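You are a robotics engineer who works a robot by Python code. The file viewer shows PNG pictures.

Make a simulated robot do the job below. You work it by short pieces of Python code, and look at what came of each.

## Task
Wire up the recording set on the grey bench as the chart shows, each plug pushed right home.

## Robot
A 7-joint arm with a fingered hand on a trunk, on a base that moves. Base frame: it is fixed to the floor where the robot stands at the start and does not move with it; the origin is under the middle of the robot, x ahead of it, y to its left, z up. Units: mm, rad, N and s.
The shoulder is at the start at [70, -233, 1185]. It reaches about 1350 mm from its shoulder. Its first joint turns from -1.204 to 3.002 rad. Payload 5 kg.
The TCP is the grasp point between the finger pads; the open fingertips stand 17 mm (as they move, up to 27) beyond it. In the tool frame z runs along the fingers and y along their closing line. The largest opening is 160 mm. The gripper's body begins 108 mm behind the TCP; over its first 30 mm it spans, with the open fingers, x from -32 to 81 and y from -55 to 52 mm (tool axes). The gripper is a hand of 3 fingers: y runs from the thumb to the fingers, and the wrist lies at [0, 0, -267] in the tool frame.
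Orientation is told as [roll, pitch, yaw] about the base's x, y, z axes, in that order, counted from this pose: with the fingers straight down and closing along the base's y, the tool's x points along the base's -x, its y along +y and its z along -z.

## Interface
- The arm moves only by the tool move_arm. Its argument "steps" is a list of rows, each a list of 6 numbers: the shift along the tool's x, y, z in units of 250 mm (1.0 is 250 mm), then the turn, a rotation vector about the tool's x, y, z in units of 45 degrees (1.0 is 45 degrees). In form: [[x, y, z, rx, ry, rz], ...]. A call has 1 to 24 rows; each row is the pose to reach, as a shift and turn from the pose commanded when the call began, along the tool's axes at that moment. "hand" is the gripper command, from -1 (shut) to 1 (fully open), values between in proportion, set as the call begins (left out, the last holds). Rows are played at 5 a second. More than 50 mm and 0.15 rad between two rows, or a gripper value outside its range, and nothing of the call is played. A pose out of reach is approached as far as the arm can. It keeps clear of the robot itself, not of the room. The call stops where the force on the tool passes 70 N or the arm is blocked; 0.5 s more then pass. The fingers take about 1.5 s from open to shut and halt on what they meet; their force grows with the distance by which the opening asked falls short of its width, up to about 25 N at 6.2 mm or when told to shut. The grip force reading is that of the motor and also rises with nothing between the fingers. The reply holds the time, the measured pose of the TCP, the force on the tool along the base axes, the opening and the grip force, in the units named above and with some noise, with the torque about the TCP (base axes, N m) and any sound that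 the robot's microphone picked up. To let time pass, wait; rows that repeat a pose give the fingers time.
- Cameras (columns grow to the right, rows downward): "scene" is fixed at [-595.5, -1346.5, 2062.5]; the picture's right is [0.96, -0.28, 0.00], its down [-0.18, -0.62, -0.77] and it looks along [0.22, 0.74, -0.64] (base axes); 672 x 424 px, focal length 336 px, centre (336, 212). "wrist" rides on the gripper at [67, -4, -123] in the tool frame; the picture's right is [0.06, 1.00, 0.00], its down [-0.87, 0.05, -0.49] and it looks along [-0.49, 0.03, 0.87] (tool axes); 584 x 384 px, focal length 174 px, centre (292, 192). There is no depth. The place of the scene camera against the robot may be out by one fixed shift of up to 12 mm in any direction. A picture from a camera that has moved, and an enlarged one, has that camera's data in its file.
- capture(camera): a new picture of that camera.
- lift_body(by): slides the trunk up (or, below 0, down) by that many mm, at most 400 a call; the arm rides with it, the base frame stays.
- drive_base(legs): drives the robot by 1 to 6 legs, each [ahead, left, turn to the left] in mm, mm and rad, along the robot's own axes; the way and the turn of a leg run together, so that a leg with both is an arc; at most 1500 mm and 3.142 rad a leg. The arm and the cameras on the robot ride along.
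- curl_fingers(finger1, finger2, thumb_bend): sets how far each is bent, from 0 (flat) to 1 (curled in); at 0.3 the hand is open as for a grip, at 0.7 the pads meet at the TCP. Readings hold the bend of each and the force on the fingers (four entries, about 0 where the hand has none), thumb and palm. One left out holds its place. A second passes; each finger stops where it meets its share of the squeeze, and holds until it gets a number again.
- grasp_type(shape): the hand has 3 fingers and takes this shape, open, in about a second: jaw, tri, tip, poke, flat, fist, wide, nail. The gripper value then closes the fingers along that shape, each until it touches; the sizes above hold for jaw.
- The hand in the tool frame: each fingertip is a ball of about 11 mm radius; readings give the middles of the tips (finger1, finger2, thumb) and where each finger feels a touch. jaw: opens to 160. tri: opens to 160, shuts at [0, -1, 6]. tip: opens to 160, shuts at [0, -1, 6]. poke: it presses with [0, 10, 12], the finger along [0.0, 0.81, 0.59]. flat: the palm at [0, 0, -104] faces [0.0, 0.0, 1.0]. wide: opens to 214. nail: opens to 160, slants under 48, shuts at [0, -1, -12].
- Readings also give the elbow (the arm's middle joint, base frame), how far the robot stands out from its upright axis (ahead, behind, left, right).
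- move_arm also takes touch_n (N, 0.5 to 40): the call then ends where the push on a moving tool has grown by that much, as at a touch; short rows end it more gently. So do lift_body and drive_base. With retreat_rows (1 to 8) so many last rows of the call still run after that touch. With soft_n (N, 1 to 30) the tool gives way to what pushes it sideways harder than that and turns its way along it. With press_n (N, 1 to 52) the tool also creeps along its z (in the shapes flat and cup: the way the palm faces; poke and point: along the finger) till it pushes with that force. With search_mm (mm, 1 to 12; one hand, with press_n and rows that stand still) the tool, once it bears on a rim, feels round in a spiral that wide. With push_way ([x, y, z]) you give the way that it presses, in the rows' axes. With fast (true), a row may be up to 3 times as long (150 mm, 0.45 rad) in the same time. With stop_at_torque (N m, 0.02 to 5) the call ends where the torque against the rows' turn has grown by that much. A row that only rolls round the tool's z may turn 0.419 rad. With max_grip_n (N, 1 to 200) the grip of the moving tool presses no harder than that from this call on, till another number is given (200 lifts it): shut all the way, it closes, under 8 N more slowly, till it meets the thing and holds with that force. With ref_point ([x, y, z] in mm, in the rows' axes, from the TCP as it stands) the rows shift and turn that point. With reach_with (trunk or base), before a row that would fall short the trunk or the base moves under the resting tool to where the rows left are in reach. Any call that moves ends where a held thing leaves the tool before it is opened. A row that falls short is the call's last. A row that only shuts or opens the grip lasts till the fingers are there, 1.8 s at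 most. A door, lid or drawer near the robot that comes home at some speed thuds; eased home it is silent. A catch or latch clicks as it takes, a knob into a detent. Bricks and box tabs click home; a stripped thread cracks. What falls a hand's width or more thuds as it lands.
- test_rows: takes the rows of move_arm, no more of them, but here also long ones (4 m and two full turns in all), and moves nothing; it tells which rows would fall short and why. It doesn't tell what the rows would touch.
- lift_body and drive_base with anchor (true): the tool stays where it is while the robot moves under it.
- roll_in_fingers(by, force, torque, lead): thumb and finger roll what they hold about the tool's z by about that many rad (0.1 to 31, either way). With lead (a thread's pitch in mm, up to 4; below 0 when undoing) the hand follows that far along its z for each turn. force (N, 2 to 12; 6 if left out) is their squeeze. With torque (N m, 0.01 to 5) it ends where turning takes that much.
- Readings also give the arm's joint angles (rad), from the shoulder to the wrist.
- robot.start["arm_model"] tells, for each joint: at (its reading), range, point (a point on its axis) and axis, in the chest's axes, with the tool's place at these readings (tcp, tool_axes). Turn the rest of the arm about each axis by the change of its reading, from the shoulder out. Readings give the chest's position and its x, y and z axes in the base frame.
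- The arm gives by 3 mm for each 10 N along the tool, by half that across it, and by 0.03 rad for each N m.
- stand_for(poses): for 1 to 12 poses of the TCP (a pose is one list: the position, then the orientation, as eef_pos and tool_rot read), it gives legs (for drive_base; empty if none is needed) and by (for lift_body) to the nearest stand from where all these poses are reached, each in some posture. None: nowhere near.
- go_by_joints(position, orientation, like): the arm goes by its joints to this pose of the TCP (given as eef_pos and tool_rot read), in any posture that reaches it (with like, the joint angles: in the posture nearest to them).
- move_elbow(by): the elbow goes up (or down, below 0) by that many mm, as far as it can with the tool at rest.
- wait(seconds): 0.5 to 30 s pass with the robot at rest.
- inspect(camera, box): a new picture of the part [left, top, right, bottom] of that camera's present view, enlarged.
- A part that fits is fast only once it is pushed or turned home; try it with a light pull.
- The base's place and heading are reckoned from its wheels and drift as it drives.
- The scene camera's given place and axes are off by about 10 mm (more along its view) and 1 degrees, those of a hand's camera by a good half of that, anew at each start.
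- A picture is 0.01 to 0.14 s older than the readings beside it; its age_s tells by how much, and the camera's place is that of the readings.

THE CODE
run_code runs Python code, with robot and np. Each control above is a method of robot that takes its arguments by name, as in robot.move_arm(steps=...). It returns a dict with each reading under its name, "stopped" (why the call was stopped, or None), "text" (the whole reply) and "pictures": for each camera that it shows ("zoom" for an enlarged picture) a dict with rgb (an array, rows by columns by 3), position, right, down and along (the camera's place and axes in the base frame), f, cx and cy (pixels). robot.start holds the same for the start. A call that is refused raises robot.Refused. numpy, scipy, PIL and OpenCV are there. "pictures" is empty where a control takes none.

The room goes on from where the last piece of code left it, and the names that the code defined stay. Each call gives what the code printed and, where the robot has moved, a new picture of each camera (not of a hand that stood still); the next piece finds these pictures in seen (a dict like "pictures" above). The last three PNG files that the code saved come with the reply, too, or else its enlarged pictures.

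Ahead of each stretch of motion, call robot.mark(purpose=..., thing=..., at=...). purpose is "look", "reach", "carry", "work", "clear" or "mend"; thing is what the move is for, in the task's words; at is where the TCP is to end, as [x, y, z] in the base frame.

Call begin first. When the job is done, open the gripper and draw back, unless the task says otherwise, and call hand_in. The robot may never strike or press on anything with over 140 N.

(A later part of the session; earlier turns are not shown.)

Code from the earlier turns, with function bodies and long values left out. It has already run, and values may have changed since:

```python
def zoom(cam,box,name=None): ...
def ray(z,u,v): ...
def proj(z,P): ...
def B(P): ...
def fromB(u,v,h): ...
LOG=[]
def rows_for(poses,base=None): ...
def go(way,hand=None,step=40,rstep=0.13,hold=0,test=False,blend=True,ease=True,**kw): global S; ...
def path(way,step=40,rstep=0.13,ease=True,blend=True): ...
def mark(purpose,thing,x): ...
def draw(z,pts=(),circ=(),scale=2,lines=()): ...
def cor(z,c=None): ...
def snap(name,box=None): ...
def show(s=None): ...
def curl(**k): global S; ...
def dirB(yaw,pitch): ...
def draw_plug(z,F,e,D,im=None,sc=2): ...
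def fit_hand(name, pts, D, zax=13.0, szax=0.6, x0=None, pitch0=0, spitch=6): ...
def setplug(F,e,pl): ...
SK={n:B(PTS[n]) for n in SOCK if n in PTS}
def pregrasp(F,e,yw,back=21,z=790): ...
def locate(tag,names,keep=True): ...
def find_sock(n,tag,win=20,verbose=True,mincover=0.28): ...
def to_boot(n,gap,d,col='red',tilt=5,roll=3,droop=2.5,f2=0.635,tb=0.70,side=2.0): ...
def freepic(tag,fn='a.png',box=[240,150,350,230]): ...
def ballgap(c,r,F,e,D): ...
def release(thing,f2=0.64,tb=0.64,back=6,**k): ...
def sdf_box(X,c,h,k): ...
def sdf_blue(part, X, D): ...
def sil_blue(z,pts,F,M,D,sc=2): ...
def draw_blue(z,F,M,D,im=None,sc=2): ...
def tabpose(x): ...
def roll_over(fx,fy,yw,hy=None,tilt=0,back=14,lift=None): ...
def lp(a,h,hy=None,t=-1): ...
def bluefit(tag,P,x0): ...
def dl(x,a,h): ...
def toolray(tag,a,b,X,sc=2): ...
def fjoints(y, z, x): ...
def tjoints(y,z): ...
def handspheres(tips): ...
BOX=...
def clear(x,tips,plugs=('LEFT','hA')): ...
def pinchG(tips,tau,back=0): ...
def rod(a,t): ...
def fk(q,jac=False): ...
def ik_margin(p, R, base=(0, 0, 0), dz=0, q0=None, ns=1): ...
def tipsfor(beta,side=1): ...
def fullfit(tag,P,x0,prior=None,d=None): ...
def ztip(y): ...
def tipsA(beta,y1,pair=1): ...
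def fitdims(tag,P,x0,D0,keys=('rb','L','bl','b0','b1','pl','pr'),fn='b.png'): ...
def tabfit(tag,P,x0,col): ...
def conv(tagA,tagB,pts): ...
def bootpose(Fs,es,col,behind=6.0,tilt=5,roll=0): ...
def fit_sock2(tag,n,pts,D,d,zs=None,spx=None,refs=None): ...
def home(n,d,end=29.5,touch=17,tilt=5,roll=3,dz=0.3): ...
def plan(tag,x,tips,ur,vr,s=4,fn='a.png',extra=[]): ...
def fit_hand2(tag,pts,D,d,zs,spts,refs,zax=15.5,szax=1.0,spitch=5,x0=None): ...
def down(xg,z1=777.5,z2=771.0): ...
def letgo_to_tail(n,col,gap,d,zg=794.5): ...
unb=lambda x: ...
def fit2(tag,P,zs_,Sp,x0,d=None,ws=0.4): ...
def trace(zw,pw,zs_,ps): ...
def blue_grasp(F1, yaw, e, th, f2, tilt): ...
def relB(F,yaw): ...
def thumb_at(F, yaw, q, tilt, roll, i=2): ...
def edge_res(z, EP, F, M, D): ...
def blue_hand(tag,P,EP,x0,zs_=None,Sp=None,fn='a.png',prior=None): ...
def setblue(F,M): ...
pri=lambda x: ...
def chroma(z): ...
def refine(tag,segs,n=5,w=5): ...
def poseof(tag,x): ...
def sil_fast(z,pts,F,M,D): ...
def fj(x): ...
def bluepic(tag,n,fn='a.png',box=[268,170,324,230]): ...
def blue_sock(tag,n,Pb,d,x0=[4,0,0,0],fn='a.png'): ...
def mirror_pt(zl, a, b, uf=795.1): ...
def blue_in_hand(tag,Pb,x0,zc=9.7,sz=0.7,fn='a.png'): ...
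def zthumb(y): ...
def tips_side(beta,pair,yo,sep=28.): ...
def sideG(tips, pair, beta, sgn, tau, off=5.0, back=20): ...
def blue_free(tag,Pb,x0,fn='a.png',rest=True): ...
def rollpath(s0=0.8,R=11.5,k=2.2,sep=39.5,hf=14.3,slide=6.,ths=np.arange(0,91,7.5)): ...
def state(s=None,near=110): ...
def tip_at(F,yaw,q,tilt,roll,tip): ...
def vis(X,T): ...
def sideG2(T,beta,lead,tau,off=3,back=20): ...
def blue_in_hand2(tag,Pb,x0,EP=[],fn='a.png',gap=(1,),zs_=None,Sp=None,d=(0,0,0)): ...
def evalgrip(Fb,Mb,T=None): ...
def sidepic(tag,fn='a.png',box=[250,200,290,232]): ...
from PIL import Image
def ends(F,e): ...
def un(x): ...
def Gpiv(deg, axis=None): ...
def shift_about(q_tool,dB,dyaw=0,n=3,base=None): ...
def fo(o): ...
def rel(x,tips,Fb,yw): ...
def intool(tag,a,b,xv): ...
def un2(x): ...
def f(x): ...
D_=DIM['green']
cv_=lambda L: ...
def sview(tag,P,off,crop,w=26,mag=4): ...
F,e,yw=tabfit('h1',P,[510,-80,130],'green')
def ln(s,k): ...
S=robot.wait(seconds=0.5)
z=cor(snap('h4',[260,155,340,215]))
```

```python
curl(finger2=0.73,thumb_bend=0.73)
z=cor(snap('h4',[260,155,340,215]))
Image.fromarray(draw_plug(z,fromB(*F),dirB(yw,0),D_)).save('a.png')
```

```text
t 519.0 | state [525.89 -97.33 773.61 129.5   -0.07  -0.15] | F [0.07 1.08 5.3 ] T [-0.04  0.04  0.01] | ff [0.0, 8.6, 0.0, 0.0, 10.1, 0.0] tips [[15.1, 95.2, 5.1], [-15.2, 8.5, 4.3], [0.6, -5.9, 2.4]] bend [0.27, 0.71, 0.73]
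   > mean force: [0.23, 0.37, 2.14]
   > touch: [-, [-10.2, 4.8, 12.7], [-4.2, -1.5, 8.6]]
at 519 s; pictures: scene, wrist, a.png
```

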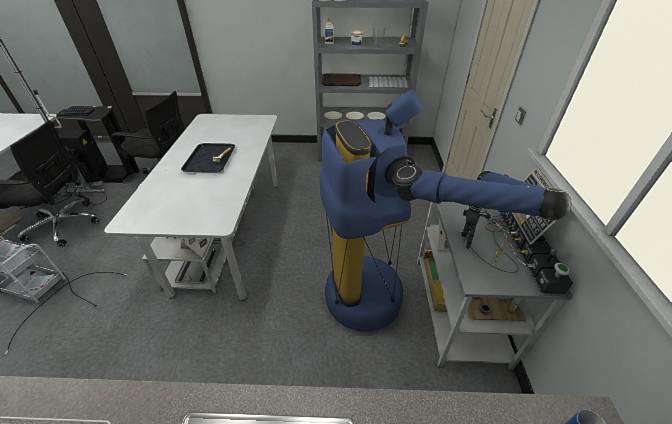

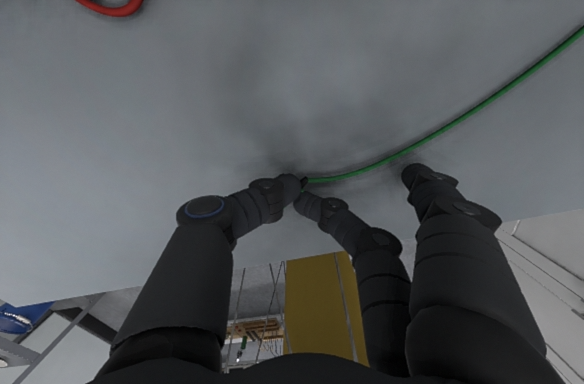

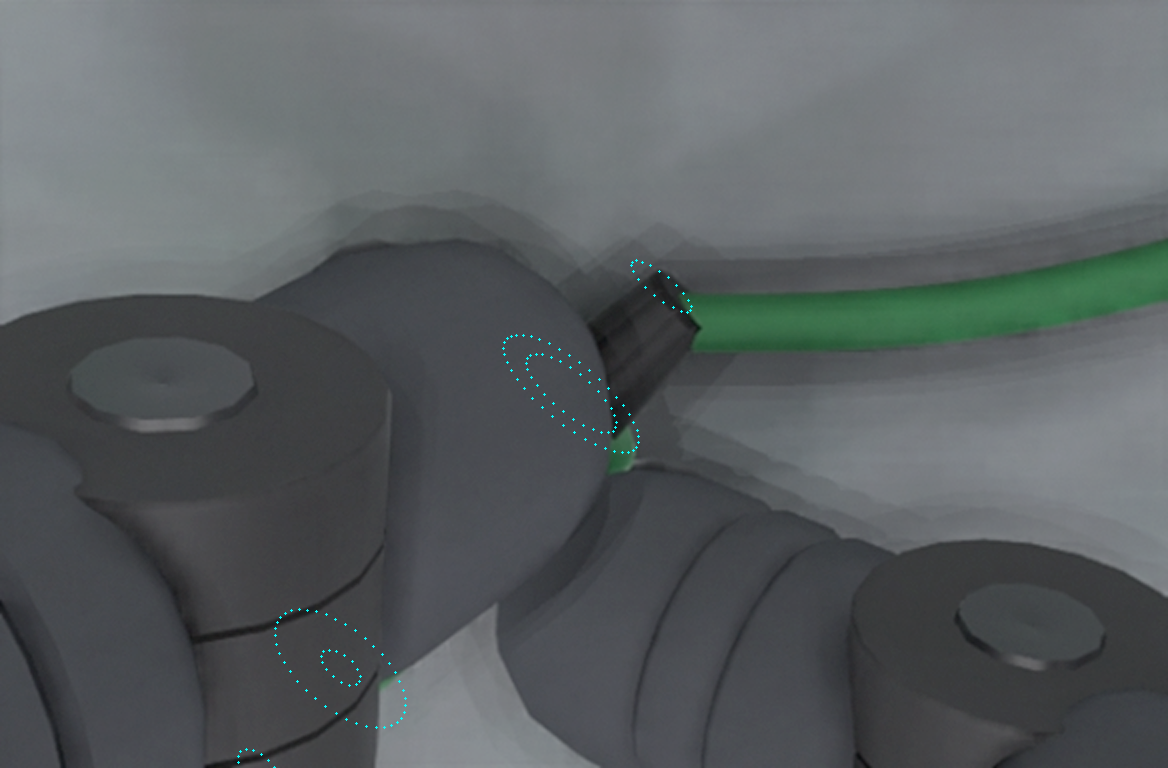

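```python
k=SK['RIGHT'];mark('carry','green plug',[k[0],k[1],k[2],0,2,-7])
x=state();go([[x[0],x[1],x[2]+24,x[3],0,0]],step=8,ease=False,hold=1)
z=cor(snap('h5',[290,168,320,196]));Image.fromarray(draw(z,scale=2)).save('a.png')
```

```text
t 520.4 | state [526.84 -98.02 783.76 129.47  -0.02  -0.16] | F [-0.   -0.32  0.  ] T [0.01 0.   0.02] | ff [0.1, 0.0, 0.0, 0.0, 0.1, 0.1] tips [[15.1, 95.2, 5.1], [-14.3, 2.8, 1.3], [-0.3, -8.2, 2.3]] bend [0.27, 0.74, 0.71]
   > stopped in row 4: the held thing left the tool; the commanded pose is now the measured one
at 520 s; pictures: scene, wrist, a.png
```

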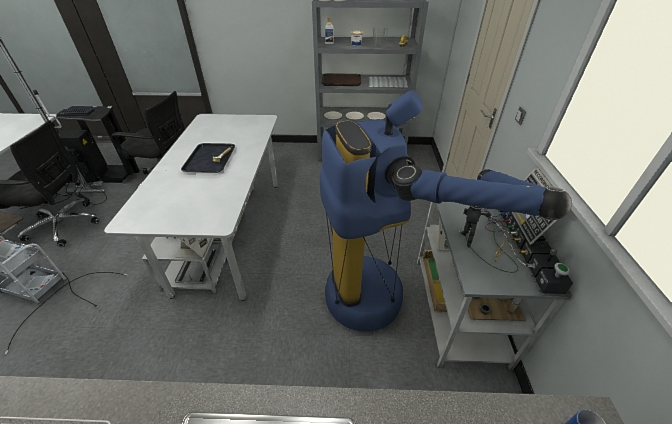

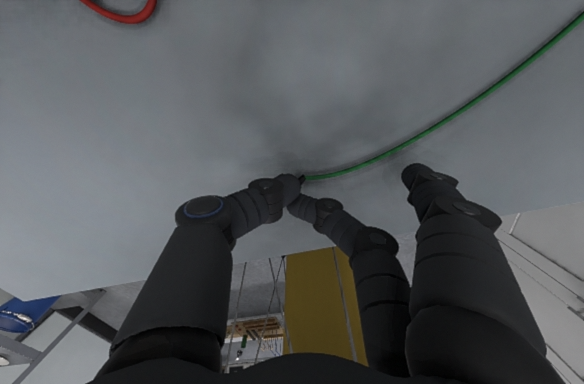

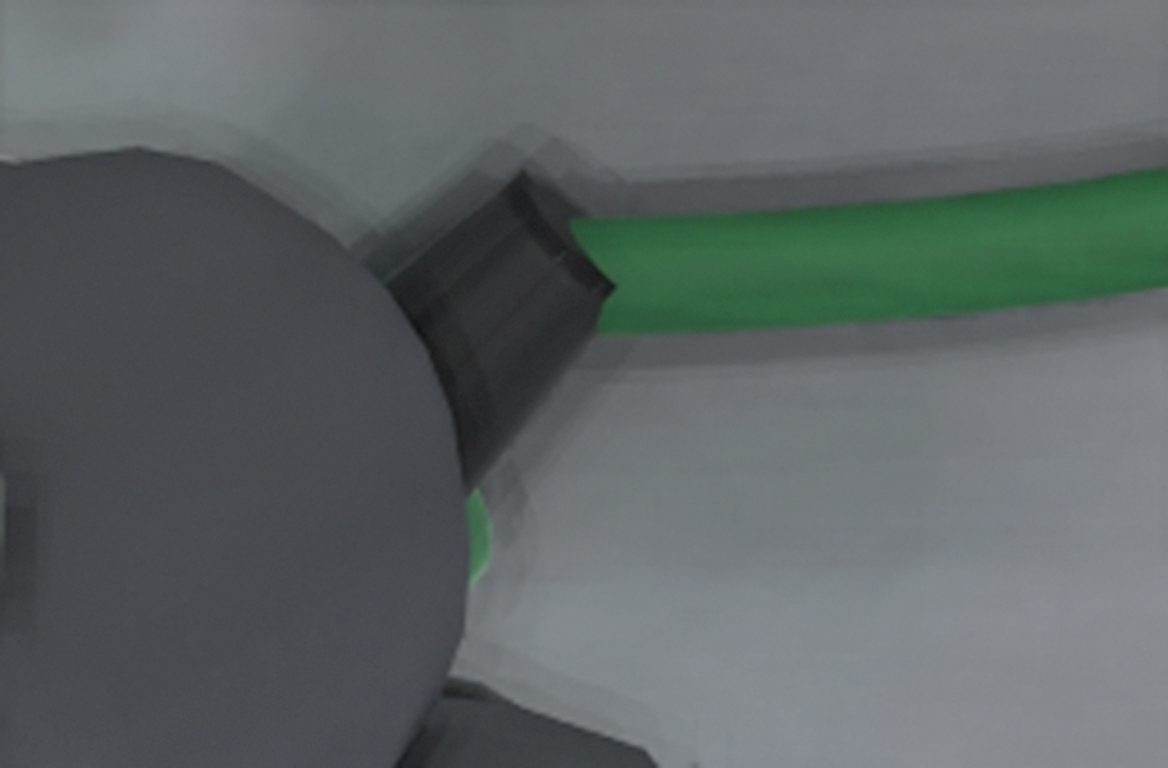

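```python
for i in range(1,len(LOG)-1):
    a,b,c=LOG[i-1],LOG[i],LOG[i+1]
    try:
        if a['eef_pos'][2]<783 and a['bend'][1]<0.67 and b['bend'][1]>0.675:
            print(round(a['t']),'z',a['eef_pos'][2],b['eef_pos'][2],'rot',a['tool_rot'][:2],'F',a['wrist_force'],b['wrist_force'],'ff',ln(a,'finger forces:'),'| next',ln(c,'finger forces:'),c['stopped'])
    except Exception as ex:print(ex)
mark('mend','green plug',[525.6,-97.5,773,129.5,0,0])
curl(finger2=0.65,thumb_bend=0.65)
z=cor(snap('h6',[260,155,340,215]))
Image.fromarray(draw_plug(z,fromB(*F),dirB(yw,0),D_)).save('a.png')
```

```text
14 z 779.0 779.4 rot [0.003, 0.0] F [0.3, 1.1, 1.1] [-1.3, 0.3, 1.8] ff  [0.0, 0.0, 0.0, 0.0, 0.5, 0.0] | next  [0.1, 8.7, 0.0, 0.0, 8.4, 0.1] None
62 z 778.7 778.7 rot [-0.002, -0.002] F [0.2, 0.1, 0.9] [-1.1, -0.1, 0.7] ff  [0.2, 0.0, 0.0, 0.0, 0.8, 0.0] | next  [0.0, 8.9, 0.0, 0.1, 8.7, 0.1] None
157 z 779.8 779.9 rot [-0.002, 0.002] F [0.0, -0.1, 1.7] [-0.8, 0.0, 0.2] ff  [0.0, 0.0, 0.0, 0.0, 1.5, 0.1] | next  [0.0, 9.0, 0.0, 0.0, 8.5, 0.0] None
182 z 779.7 779.9 rot [0.024, -0.014] F [-0.4, -0.2, 0.1] [-0.1, -0.4, 1.3] ff  [0.1, 0.0, 0.0, 0.1, 0.0, 0.0] | next  [0.0, 10.9, 0.0, 0.0, 11.0, 0.0] None
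211 z 778.9 778.6 rot [0.001, 0.007] F [0.6, 0.3, 2.2] [0.6, 0.0, 0.5] ff  [0.1, 0.0, 0.1, 0.0, 1.8, 0.0] | next  [0.1, 9.3, 0.1, 0.1, 9.0, 0.0] None
326 z 779.2 778.8 rot [-0.005, -0.245] F [-0.8, 0.8, 0.7] [-0.1, 0.0, 0.3] ff  [0.0, 0.0, 0.0, 0.1, 1.2, 0.0] | next  [0.0, 10.5, 0.0, 0.0, 10.6, 0.0] None
381 z 779.9 780.6 rot [-0.003, -0.001] F [-0.1, 1.2, 0.9] [-0.9, -1.7, 6.2] ff  [0.1, 0.0, 0.1, 0.0, 0.7, 0.1] | next  [0.0, 9.2, 0.0, 0.0, 9.0, 0.0] None
451 z 778.6 778.7 rot [-0.004, -0.001] F [0.5, 0.4, 1.5] [-0.5, -0.5, 1.8] ff  [0.1, 0.4, 0.0, 0.1, 0.1, 0.0] | next  [0.0, 10.7, 0.1, 0.1, 9.8, 0.0] None
487 z 779.0 779.5 rot [0.001, -0.005] F [-0.1, 0.1, 0.0] [0.8, 1.6, 1.3] ff  [0.0, 0.0, 0.0, 0.0, 0.1, 0.1] | next  [0.1, 12.3, 0.1, 0.1, 10.8, 0.0] None
516 z 779.5 779.1 rot [-0.002, 0.003] F [-0.3, -1.6, 4.2] [0.8, 0.4, 1.2] ff  [0.0, 1.6, 0.1, 0.1, 2.5, 0.0] | next  [0.1, 3.7, 0.1, 0.0, 5.2, 0.0] None
t 521.4 | state [526.67 -98.06 783.85 129.46  -0.02  -0.17] | F [0.   0.95 0.6 ] T [0.   0.   0.02] | ff [0.0, 0.0, 0.1, 0.0, 0.0, 0.0] tips [[15.1, 95.2, 5.1], [-14.6, 20.1, 6.1], [-0.4, -22.8, 5.2]] bend [0.27, 0.65, 0.65]
   > mean force: [-0.02, -0.17, -0.04]
at 521 s; pictures: scene, wrist, a.png
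```

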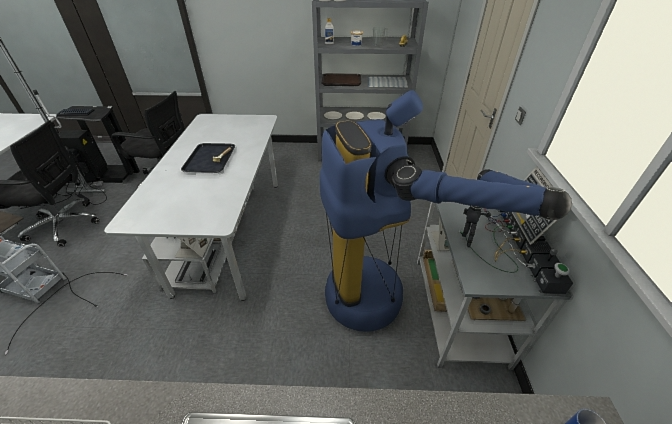

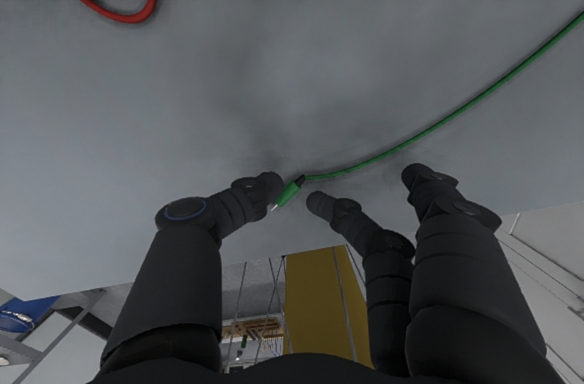

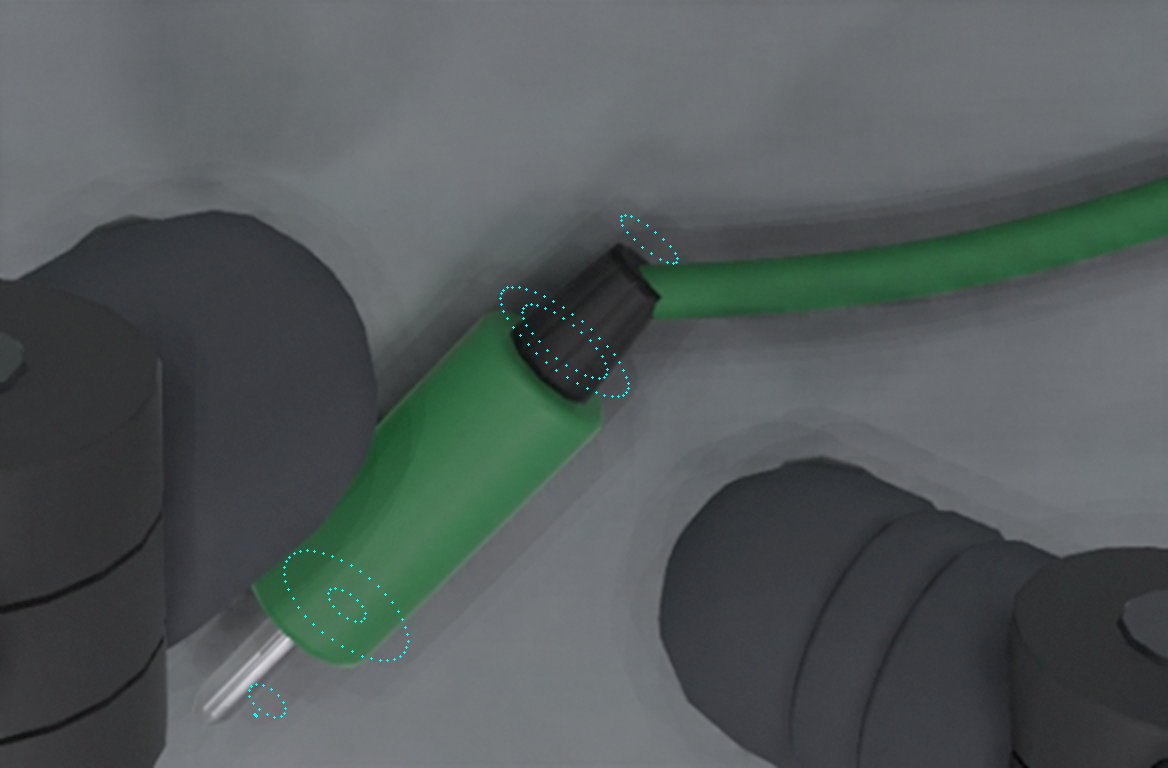

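```python
P={'boot':[(618,245),(570,283),(525,320),(661,296),(625,345),(592,395)],'body':[(490,315),(430,372),(380,422),(600,420),(520,502),(440,580),(362,657),(330,662),(262,605)],'pin':[(203,718),(225,720),(250,660),(280,665)]}
F,e,yw=tabfit('h6',P,[510,-78,133],'green')
xg=pregrasp(F,e,yw,back=23);print(xg)
x=state()
go([[xg[0],xg[1],777,yw-1,0,0],[xg[0],xg[1],774.3,yw-1,0,0]],step=1.8,ease=False,blend=False,touch_n=1.2,hold=1)
z=cor(snap('h7',[260,155,340,215]))
Image.fromarray(draw_plug(z,fromB(*F),dirB(yw,0),D_)).save('a.png');print(S['eef_pos'])
```

```text
h6 green [511.09 -76.81 125.13] res [ 0.09 -0.18 -0.27 -0.1  -0.09  0.15 -0.08  0.06  0.22  0.03 -0.12 -0.25
 -0.3  -0.03  0.05  0.16 -0.25 -1.11 -0.4 ]
[np.float64(524.3226892054824), np.float64(-95.61979635483627), 790, np.float64(125.13223843876482), 0, 0]
t 523.0 | state [523.53 -95.95 773.4  124.47   0.26   0.03] | F [-0.16  0.47  0.1 ] T [-0.    0.01 -0.03] | ff [0.0, 0.0, 0.0, 0.0, 0.1, 0.0] tips [[15.1, 95.2, 5.1], [-14.6, 20.1, 6.1], [-0.4, -22.8, 5.2]] bend [0.27, 0.65, 0.65]
[474.1, -260.4, 779.8]
at 523 s; pictures: scene, wrist, a.png
```

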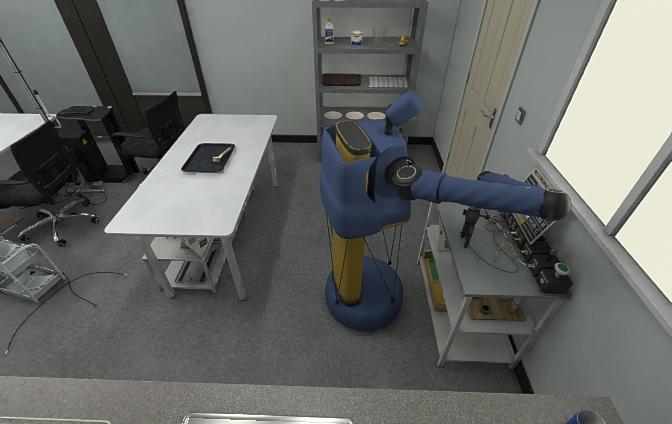

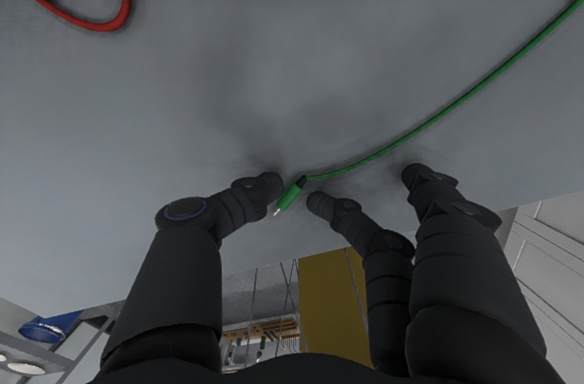

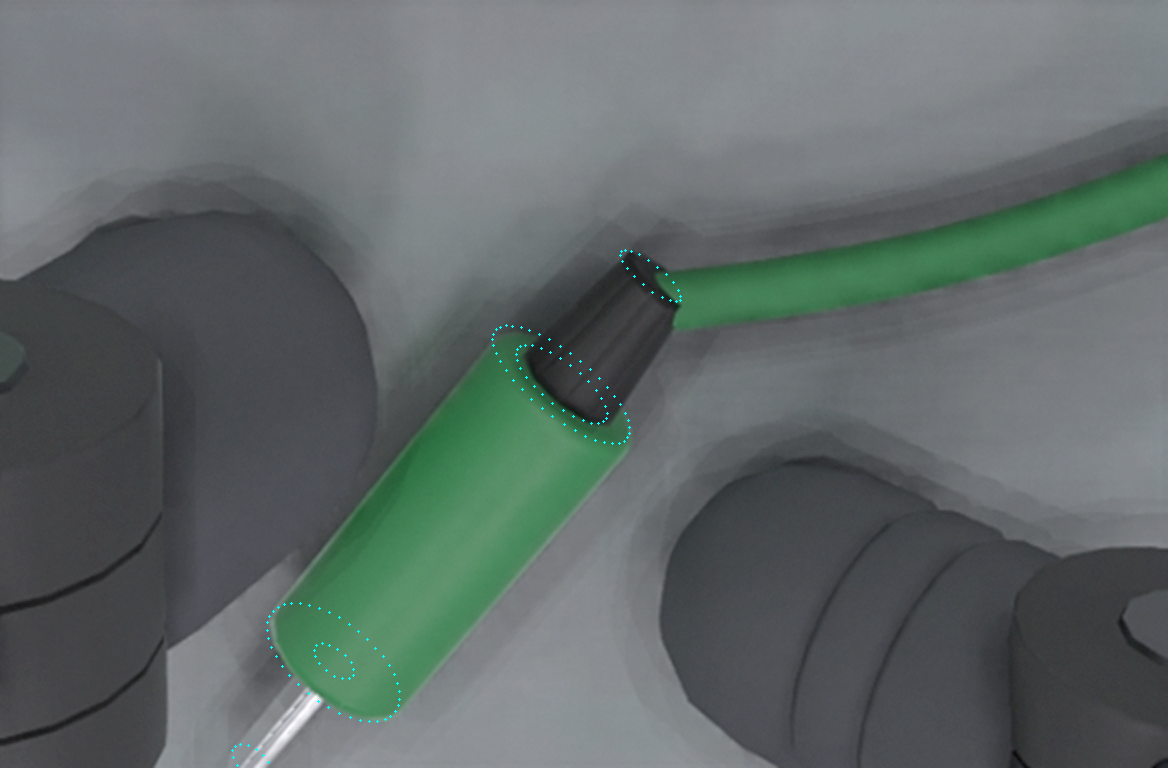

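```python
curl(finger2=0.73,thumb_bend=0.73)
z=cor(snap('h8',[260,155,340,215]))
Image.fromarray(draw_plug(z,fromB(*F),dirB(yw,0),D_)).save('a.png')
```

```text
t 524.1 | state [523.7  -95.92 773.66 124.48   0.25  -0.01] | F [0.28 0.09 1.5 ] T [ 0.01 -0.02 -0.01] | ff [0.0, 11.2, 0.0, 0.0, 11.5, 0.0] tips [[15.1, 95.2, 5.1], [-15.1, 9.1, 4.0], [-0.3, -5.8, 2.8]] bend [0.27, 0.71, 0.72]
   > mean force: [0.13, -0.18, 0.44]
   > touch: [-, [-8.2, 4.7, 15.0], [-3.2, -1.8, 9.9]]
at 524 s; pictures: scene, wrist, a.png
```

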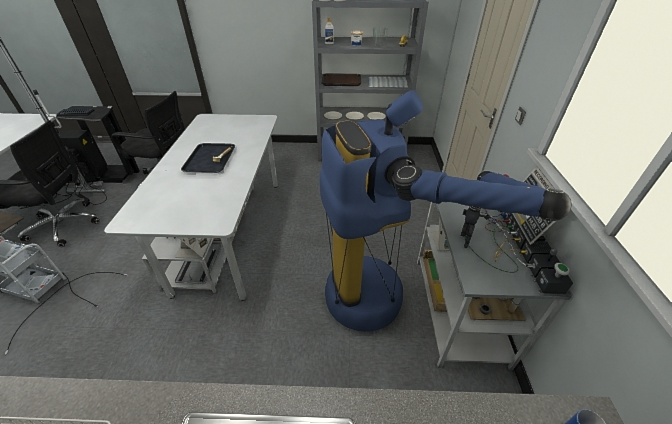

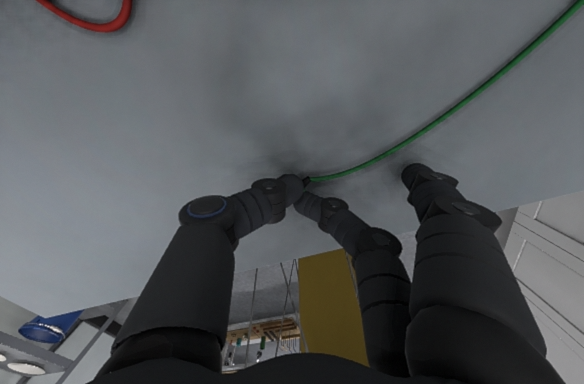

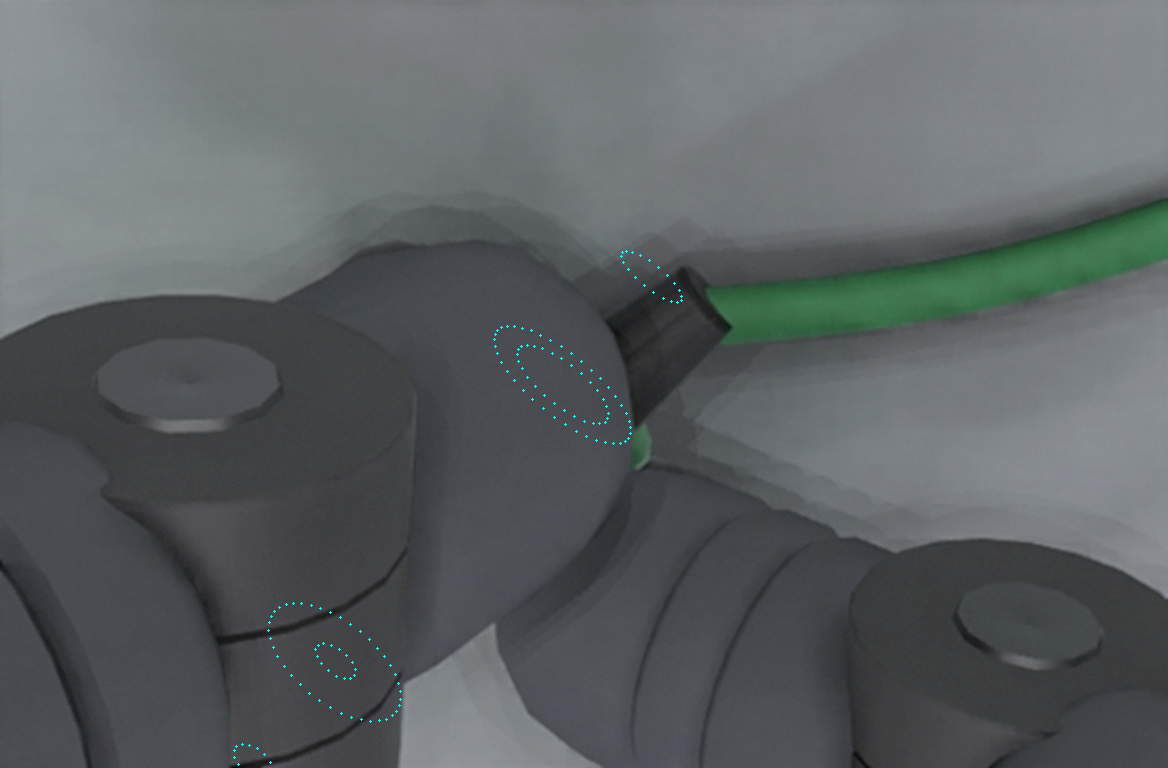

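```python
k=SK['RIGHT'];mark('carry','green plug',[k[0],k[1],k[2],0,2,-7])
x=state();go([[x[0],x[1],x[2]+24,x[3],0,0]],step=8,ease=False,hold=1)
z=cor(snap('h9',[290,168,320,196]));Image.fromarray(draw(z,scale=2)).save('a.png')
c=proj(robot.start['pictures']['scene'],fromB(650,-300,780))
zs=zoom('scene',[int(c[0]-75),int(c[1]-55),int(c[0]+75),int(c[1]+45)]);Image.fromarray(draw(zs,scale=2)).save('b.png')
print(BOX)
```

```text
t 525.3 | state [525.8  -95.38 796.92 124.03  -0.42  -0.19] | F [ 0.76  0.88 -0.2 ] T [ 0.02  0.01 -0.02] | ff [0.1, 11.9, 0.0, 0.0, 11.4, 0.0] tips [[15.1, 95.2, 5.1], [-15.2, 8.7, 4.5], [-0.6, -5.6, 3.0]] bend [0.27, 0.71, 0.71]
   > touch: [-, [-9.5, 5.2, 15.2], [-3.6, -2.1, 10.0]]
{'LEFTbox': (792.9, 255, 345), 'CAMbox': (794.1, 118, 209), 'hub': (795.5, -195, 75), 'POWbox': (797.4, -295, -205), 'MICbox': (798, -389, -298), 'RIGHTbox': (799, -482, -391)}
at 525 s; pictures: scene, wrist, a.png, b.png
```

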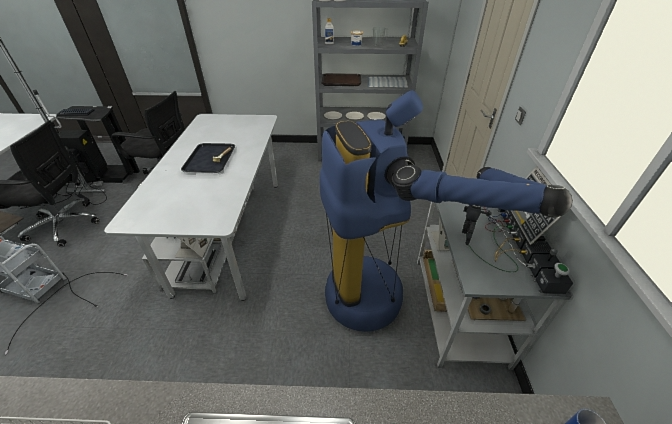

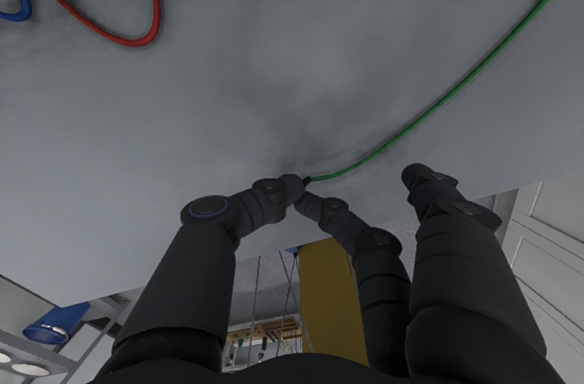

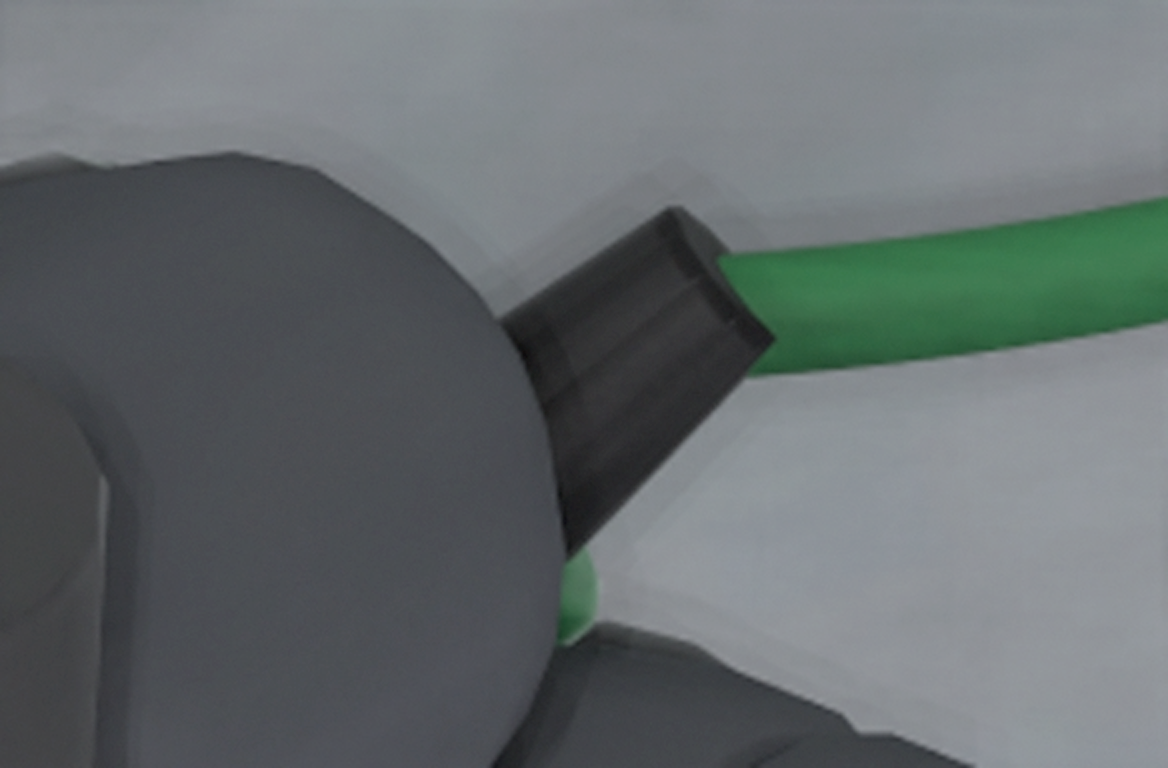

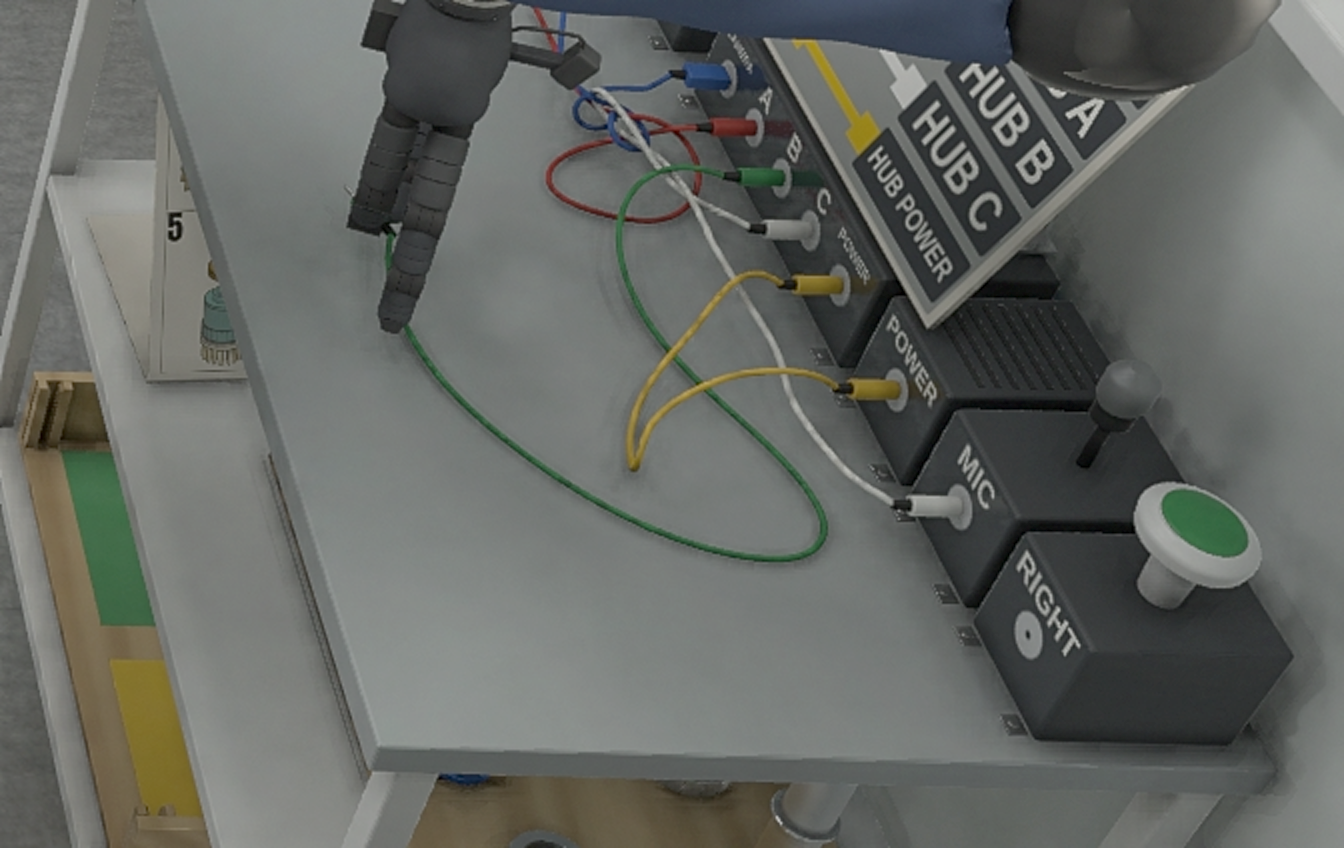

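```python
P={'boot':[(672,206),(585,262),(503,315),(776,338),(700,420),(630,492),(575,550)],'body':[(588,555),(599,590),(592,625)]}
Fh,eh,im=fit_hand('h9',P,D_,zax=14.6,szax=0.3,pitch0=0.8,spitch=1,x0=[-24,-14,14.5,42,0])
Image.fromarray(im).save('a.png');setplug(Fh,eh,13.1);tips=np.array(S['fingertips'])
offs=np.array([1028,635])/2-proj(zs,fromB(*SK['RIGHT']));print(offs)
zs2=dict(zs,cx=zs['cx']+offs[0],cy=zs['cy']+offs[1])
def onz(z,a,b,h):
    o,dd=ray(z,a/2,b/2);t=(h-o[2])/dd[2];return B(o+t*dd)
base_=onz(zs2,1162,592,840);print('stem',base_)
for h in (870,880,890,900):print(h,onz(zs2,1198,530,h),onz(zs2,1135,515,h))
print('mic',onz(zs2,1085,462,840))
print('corner',onz(zs2,373,748,759),onz(zs2,1270,760,759))
way=[[535,-115,845,112,0,0],[570,-270,870,62,0,0],[640,-410,868,15,0,0],[750,-436,835,0,1.5,-4],[788,k[1],801.5,0,2.5,-7]]
W_=np.array([state()]+way,float)
for a,b in zip(W_[:-1],W_[1:]):
    for t in (0.5,1):
        x=a+(b-a)*t;print(np.round(x),clear(x,tips,plugs=('MIC','POW')))
print(clear([k[0]+6,k[1],k[2],-1,2.5,-8],tips,plugs=('MIC',)))
go(way,test=True)
```

```text
front [-23.47 -14.51  14.17] skew,pitch [43.33  1.02] sd [0.53 0.34 0.45 1.06 0.99] tip [-33.   -23.49  13.93] res [ 0.11  0.09  0.07  0.1   0.08 -0.01 -0.05 -0.11  0.    0.18]
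finger2 behind front 21.767618540136652 thumb 22.54765880123663 axis dist [np.float64(15.053264083547283), np.float64(14.794987823645796)]
G tip [-33.   -23.49  13.93] skew 43.33203691765053 pitch 1.0196803996554316
[-6.94 -4.4 ]
stem [ 854.1  -437.99  840.  ]
870 [ 869.42 -419.36  870.  ] [ 840.27 -409.76  870.  ]
880 [ 860.93 -428.14  880.  ] [ 832.03 -418.61  880.  ]
890 [ 852.44 -436.91  890.  ] [ 823.78 -427.46  890.  ]
900 [ 843.96 -445.68  900.  ] [ 815.54 -436.32  900.  ]
mic [ 854.98 -344.34  840.  ]
corner [ 434.28 -494.66  759.  ] [ 923.69 -486.41  759.  ]
[523. -90. 817. 113.   0.  -0.] {'table': (56.4, 'f20'), 'box': (197.9, 'cam'), 'MIC': (247.4, 'f10'), 'POW': (205.2, 'cam'), 'chart': (196.3, 'cam')}
[ 535. -115.  845.  112.    0.    0.] {'table': (85.1, 'f20'), 'box': (206.3, 'cam'), 'chart': (196.5, 'cam'), 'MIC': (232.1, 'f10'), 'POW': (208.1, 'th0')}
[ 552. -192.  858.   87.    0.    0.] {'table': (97.6, 'f20'), 'box': (198.3, 'th2'), 'MIC': (213.9, 'th0'), 'POW': (177.7, 'th1'), 'chart': (201.2, 'th2')}
[ 570. -270.  870.   62.    0.    0.] {'table': (110.1, 'f20'), 'box': (195.1, 'th2'), 'MIC': (177.3, 'th1'), 'POW': (174.9, 'th2')}
[ 605. -340.  869.   38.    0.    0.] {'table': (109.1, 'f20'), 'box': (175.0, 'th1'), 'MIC': (156.5, 'th1'), 'POW': (192.4, 'th1')}
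[ 640. -410.  868.   15.    0.    0.] {'table': (108.1, 'f20'), 'box': (159.1, 'th2'), 'MIC': (159.9, 'f20'), 'POW': (210.0, 'f20')}
[ 695. -423.  852.    8.    1.   -2.] {'table': (89.0, 'f10'), 'box': (110.4, 'th1'), 'MIC': (112.6, 'f20'), 'POW': (179.0, 'f20')}
[ 750. -436.  835.    0.    2.   -4.] {'table': (69.1, 'f10'), 'box': (63.0, 'th1'), 'MIC': (77.5, 'f20'), 'POW': (152.7, 'f20')}
[ 769. -437.  818.    0.    2.   -6.] {'table': (49.9, 'f10'), 'box': (38.5, 'th1'), 'MIC': (60.5, 'f20'), 'POW': (141.3, 'f21')}
[ 788. -438.  802.    0.    2.   -7.] {'table': (30.8, 'f10'), 'box': (14.0, 'th1'), 'MIC': (47.2, 'f21'), 'POW': (129.8, 'f21')}
{'table': (29.6, 'f10'), 'box': (2.5, 'th1'), 'MIC': (43.1, 'f21')}
20 would fall short: row 9, 10, 11, 12, 13, 14, 15, 16, 17, 18, 19, 20 (row 9: joint 3, 5 at its end (1 is at the shoulder); short by 13.0 mm and 0.087 rad; another posture of the arm reaches the last pose; with reach_with the robot looks for a place from which the rows are in reach)
fingertips at the last pose, as now bent (base frame): [[516.0, -575.0, 802.0], [580.0, -640.0, 809.0], [572.0, -659.0, 814.0]]
at 525 s; pictures: scene, wrist, a.png
```

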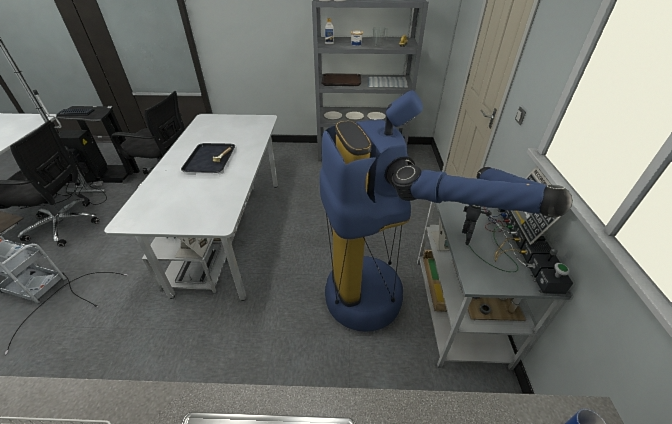

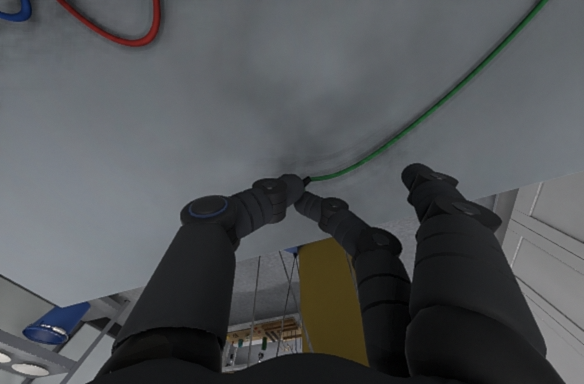

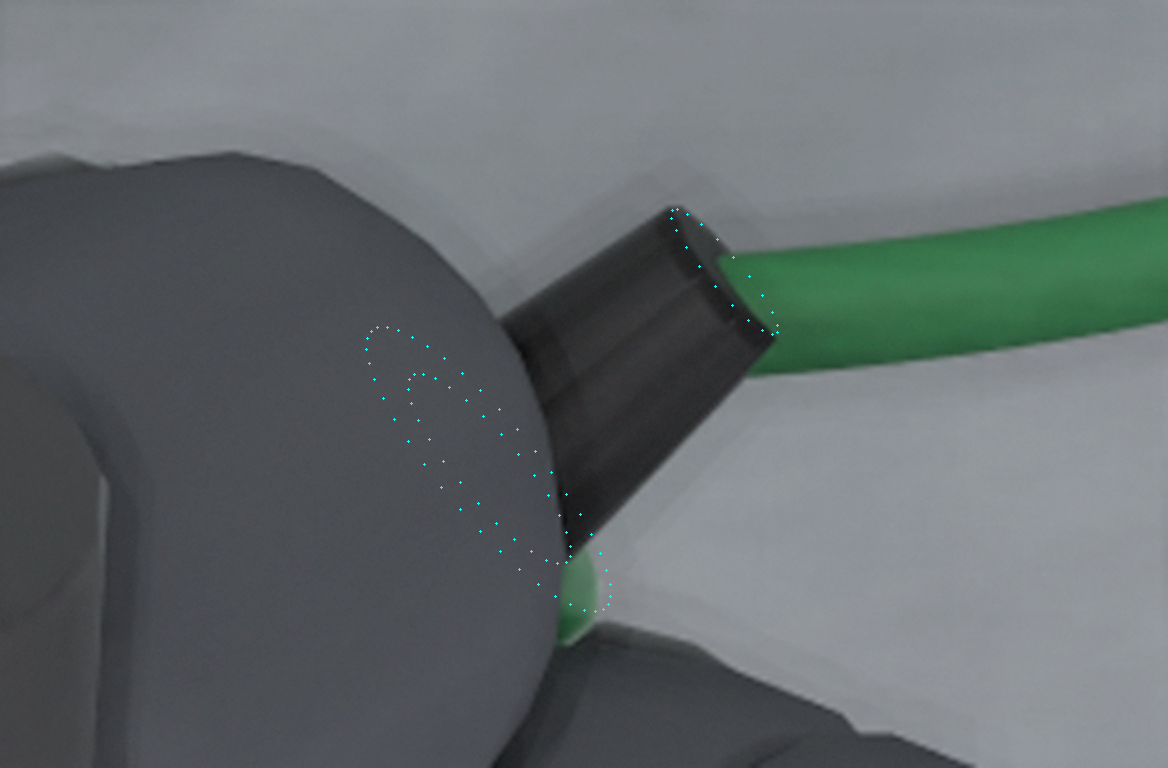

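```python
print(S['joint angles'] if 'joint angles' in S else ln(S,'joint angles:'),ln(S,'elbow:'))
am=robot.start['arm_model'];print([j['range'] for j in am['joints']] if 'joints' in am else am)
def tst(way):
    P=path(way,40,0.13);r=robot.test_rows(steps=rows_for(P[:24]));print(len(P),r['text'].split('\n')[0])
end=[[750,-436,835,0,1.5,-4],[788,k[1],801.5,0,2.5,-7]]
for w in ([[545,-110,845,105,0,0],[600,-200,875,45,0,0],[670,-370,868,5,0,0]],
          [[545,-110,845,95,0,0],[590,-170,875,20,0,0],[660,-370,868,0,0,0]],
          [[560,-115,850,112,0,0],[650,-230,885,62,0,0],[700,-390,868,15,0,0]],
          [[545,-110,845,100,0,0],[580,-230,875,30,0,0],[650,-400,868,0,0,0]]):
    tst(w+end)
for s in LOG:
    if s['eef_pos'][1]<-540:print(s['t'],s['eef_pos'],ln(s,'joint angles:'),ln(s,'elbow:'))
```

```text
[1.983, 0.883, -2.175, 2.496, -1.21, -0.068, -0.897]  [427.9, -648.9, 1321.8]
{'at': [2.07572, 0.35133, -1.86017, 1.58738, -1.46154, 0.4653, 1.19276], 'range': [[-1.15192, 2.96706], [-0.40143, 2.56563], [-2.56563, 2.56563], [0.03491, 2.51327], [-1.46608, 1.46608], [-2.00713, 2.00713], [-3.00197, 3.00197]], 'point': [[64.1, -142.2, 1.2], [64.1, -230.1, 1.5], [202.2, -287.9, 78.8], [540.4, -388.8, 255.9], [746.9, -17.2, 231.6], [787.0, -33.2, 147.8], [787.5, -33.4, 92.8]], 'axis': [[0.0, -1.0, 0.0026], [0.4881, -0.0023, -0.8728], [0.8195, -0.3429, 0.4592], [-0.3821, 0.2702, 0.8837], [0.8265, -0.328, 0.4576], [0.3694, 0.9293, -0.0011], [0.0089, -0.0047, -0.9999]], 'slides': [False, False, False, False, False, False, False], 'tcp': [789.3, -34.4, -118.9], 'tool_axes': [[-1.0, 0.0002, -0.0089], [0.0003, 1.0, -0.0047], [0.0089, -0.0047, -0.9999]]}
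20 would fall short: row 14, 15, 16, 17, 18, 19 (row 14: joint 3, 5 at its end (1 is at the shoulder); short by 29.0 mm and 0.122 rad; another posture of the arm reaches the last pose; with reach_with the robot looks for a place from which the rows are in reach)
23 would fall short: row 17, 18, 19, 20, 21, 22, 23 (row 17: joint 3, 5 at its end (1 is at the shoulder); short by 32.0 mm and 0.052 rad; another posture of the arm reaches the last pose; with reach_with the robot looks for a place from which the rows are in reach)
20 would fall short: row 13, 14, 15, 16, 17, 18, 19 (row 13: joint 3, 5 at its end (1 is at the shoulder); short by 20.0 mm and 0.105 rad; another posture of the arm reaches the last pose; with reach_with the robot looks for a place from which the rows are in reach)
21 would fall short: row 13, 14, 15, 16, 17, 18, 19, 20, 21 (row 13: joint 3, 5 at its end (1 is at the shoulder); short by 6.0 mm and 0.017 rad; another posture of the arm reaches the last pose; with reach_with the robot looks for a place from which the rows are in reach)
218.2 [598.5, -564.0, 813.9]  [2.105, 1.3, -2.246, 1.976, -1.379, 0.072, 0.218]  [236.8, -768.1, 1261.8]
219.3 [603.8, -567.2, 814.9]  [2.101, 1.295, -2.243, 1.96, -1.381, 0.072, 0.195]  [236.2, -767.4, 1260.3]
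221.5 [610.0, -569.8, 816.5]  [2.096, 1.286, -2.239, 1.951, -1.379, 0.065, 0.192]  [245.0, -762.9, 1265.8]
222.8 [613.0, -569.7, 816.3]  [2.096, 1.302, -2.232, 1.972, -1.363, 0.03, 0.241]  [234.2, -766.6, 1261.4]
224.0 [612.2, -571.3, 816.1]  [2.098, 1.304, -2.232, 1.972, -1.365, 0.028, 0.241]  [234.2, -766.6, 1261.4]
225.9 [597.1, -568.1, 799.1]  [2.077, 1.367, -2.222, 2.033, -1.326, -0.049, 0.375]  [205.2, -774.6, 1239.3]
232.0 [601.5, -564.3, 798.0]  [2.07, 1.356, -2.22, 2.032, -1.319, -0.049, 0.382]  [212.3, -774.4, 1241.8]
233.3 [600.8, -563.6, 798.0]  [2.07, 1.356, -2.22, 2.033, -1.319, -0.049, 0.382]  [212.3, -774.4, 1241.8]
235.9 [600.9, -564.8, 798.7]  [2.07, 1.356, -2.22, 2.032, -1.319, -0.049, 0.382]  [212.3, -774.4, 1241.8]
236.9 [600.7, -561.9, 801.3]  [2.072, 1.347, -2.218, 2.037, -1.332, -0.051, 0.396]  [213.8, -772.7, 1246.0]
238.0 [598.8, -561.1, 800.0]  [2.07, 1.347, -2.218, 2.037, -1.332, -0.051, 0.394]  [214.0, -773.3, 1243.5]
239.9 [611.5, -569.3, 799.5]  [2.061, 1.342, -2.211, 2.007, -1.319, -0.044, 0.368]  [217.8, -773.6, 1245.6]
241.2 [612.1, -568.3, 803.2]  [2.063, 1.342, -2.21, 2.007, -1.319, -0.042, 0.37]  [215.9, -770.1, 1244.3]
242.2 [602.1, -563.4, 803.7]  [2.066, 1.356, -2.204, 2.042, -1.333, -0.061, 0.393]  [211.6, -773.4, 1240.6]
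243.5 [601.8, -563.3, 803.6]  [2.066, 1.356, -2.204, 2.042, -1.333, -0.061, 0.393]  [211.6, -773.4, 1240.6]
245.8 [608.6, -568.8, 803.6]  [2.056, 1.342, -2.203, 2.019, -1.332, -0.061, 0.384]  [219.0, -771.5, 1243.6]
247.2 [607.2, -568.8, 801.2]  [2.058, 1.351, -2.197, 2.032, -1.333, -0.07, 0.391]  [214.5, -772.6, 1244.8]
248.2 [605.0, -567.6, 803.7]  [2.058, 1.351, -2.197, 2.033, -1.335, -0.068, 0.394]  [216.4, -775.6, 1244.7]
at 525 s; pictures: scene, wrist
```

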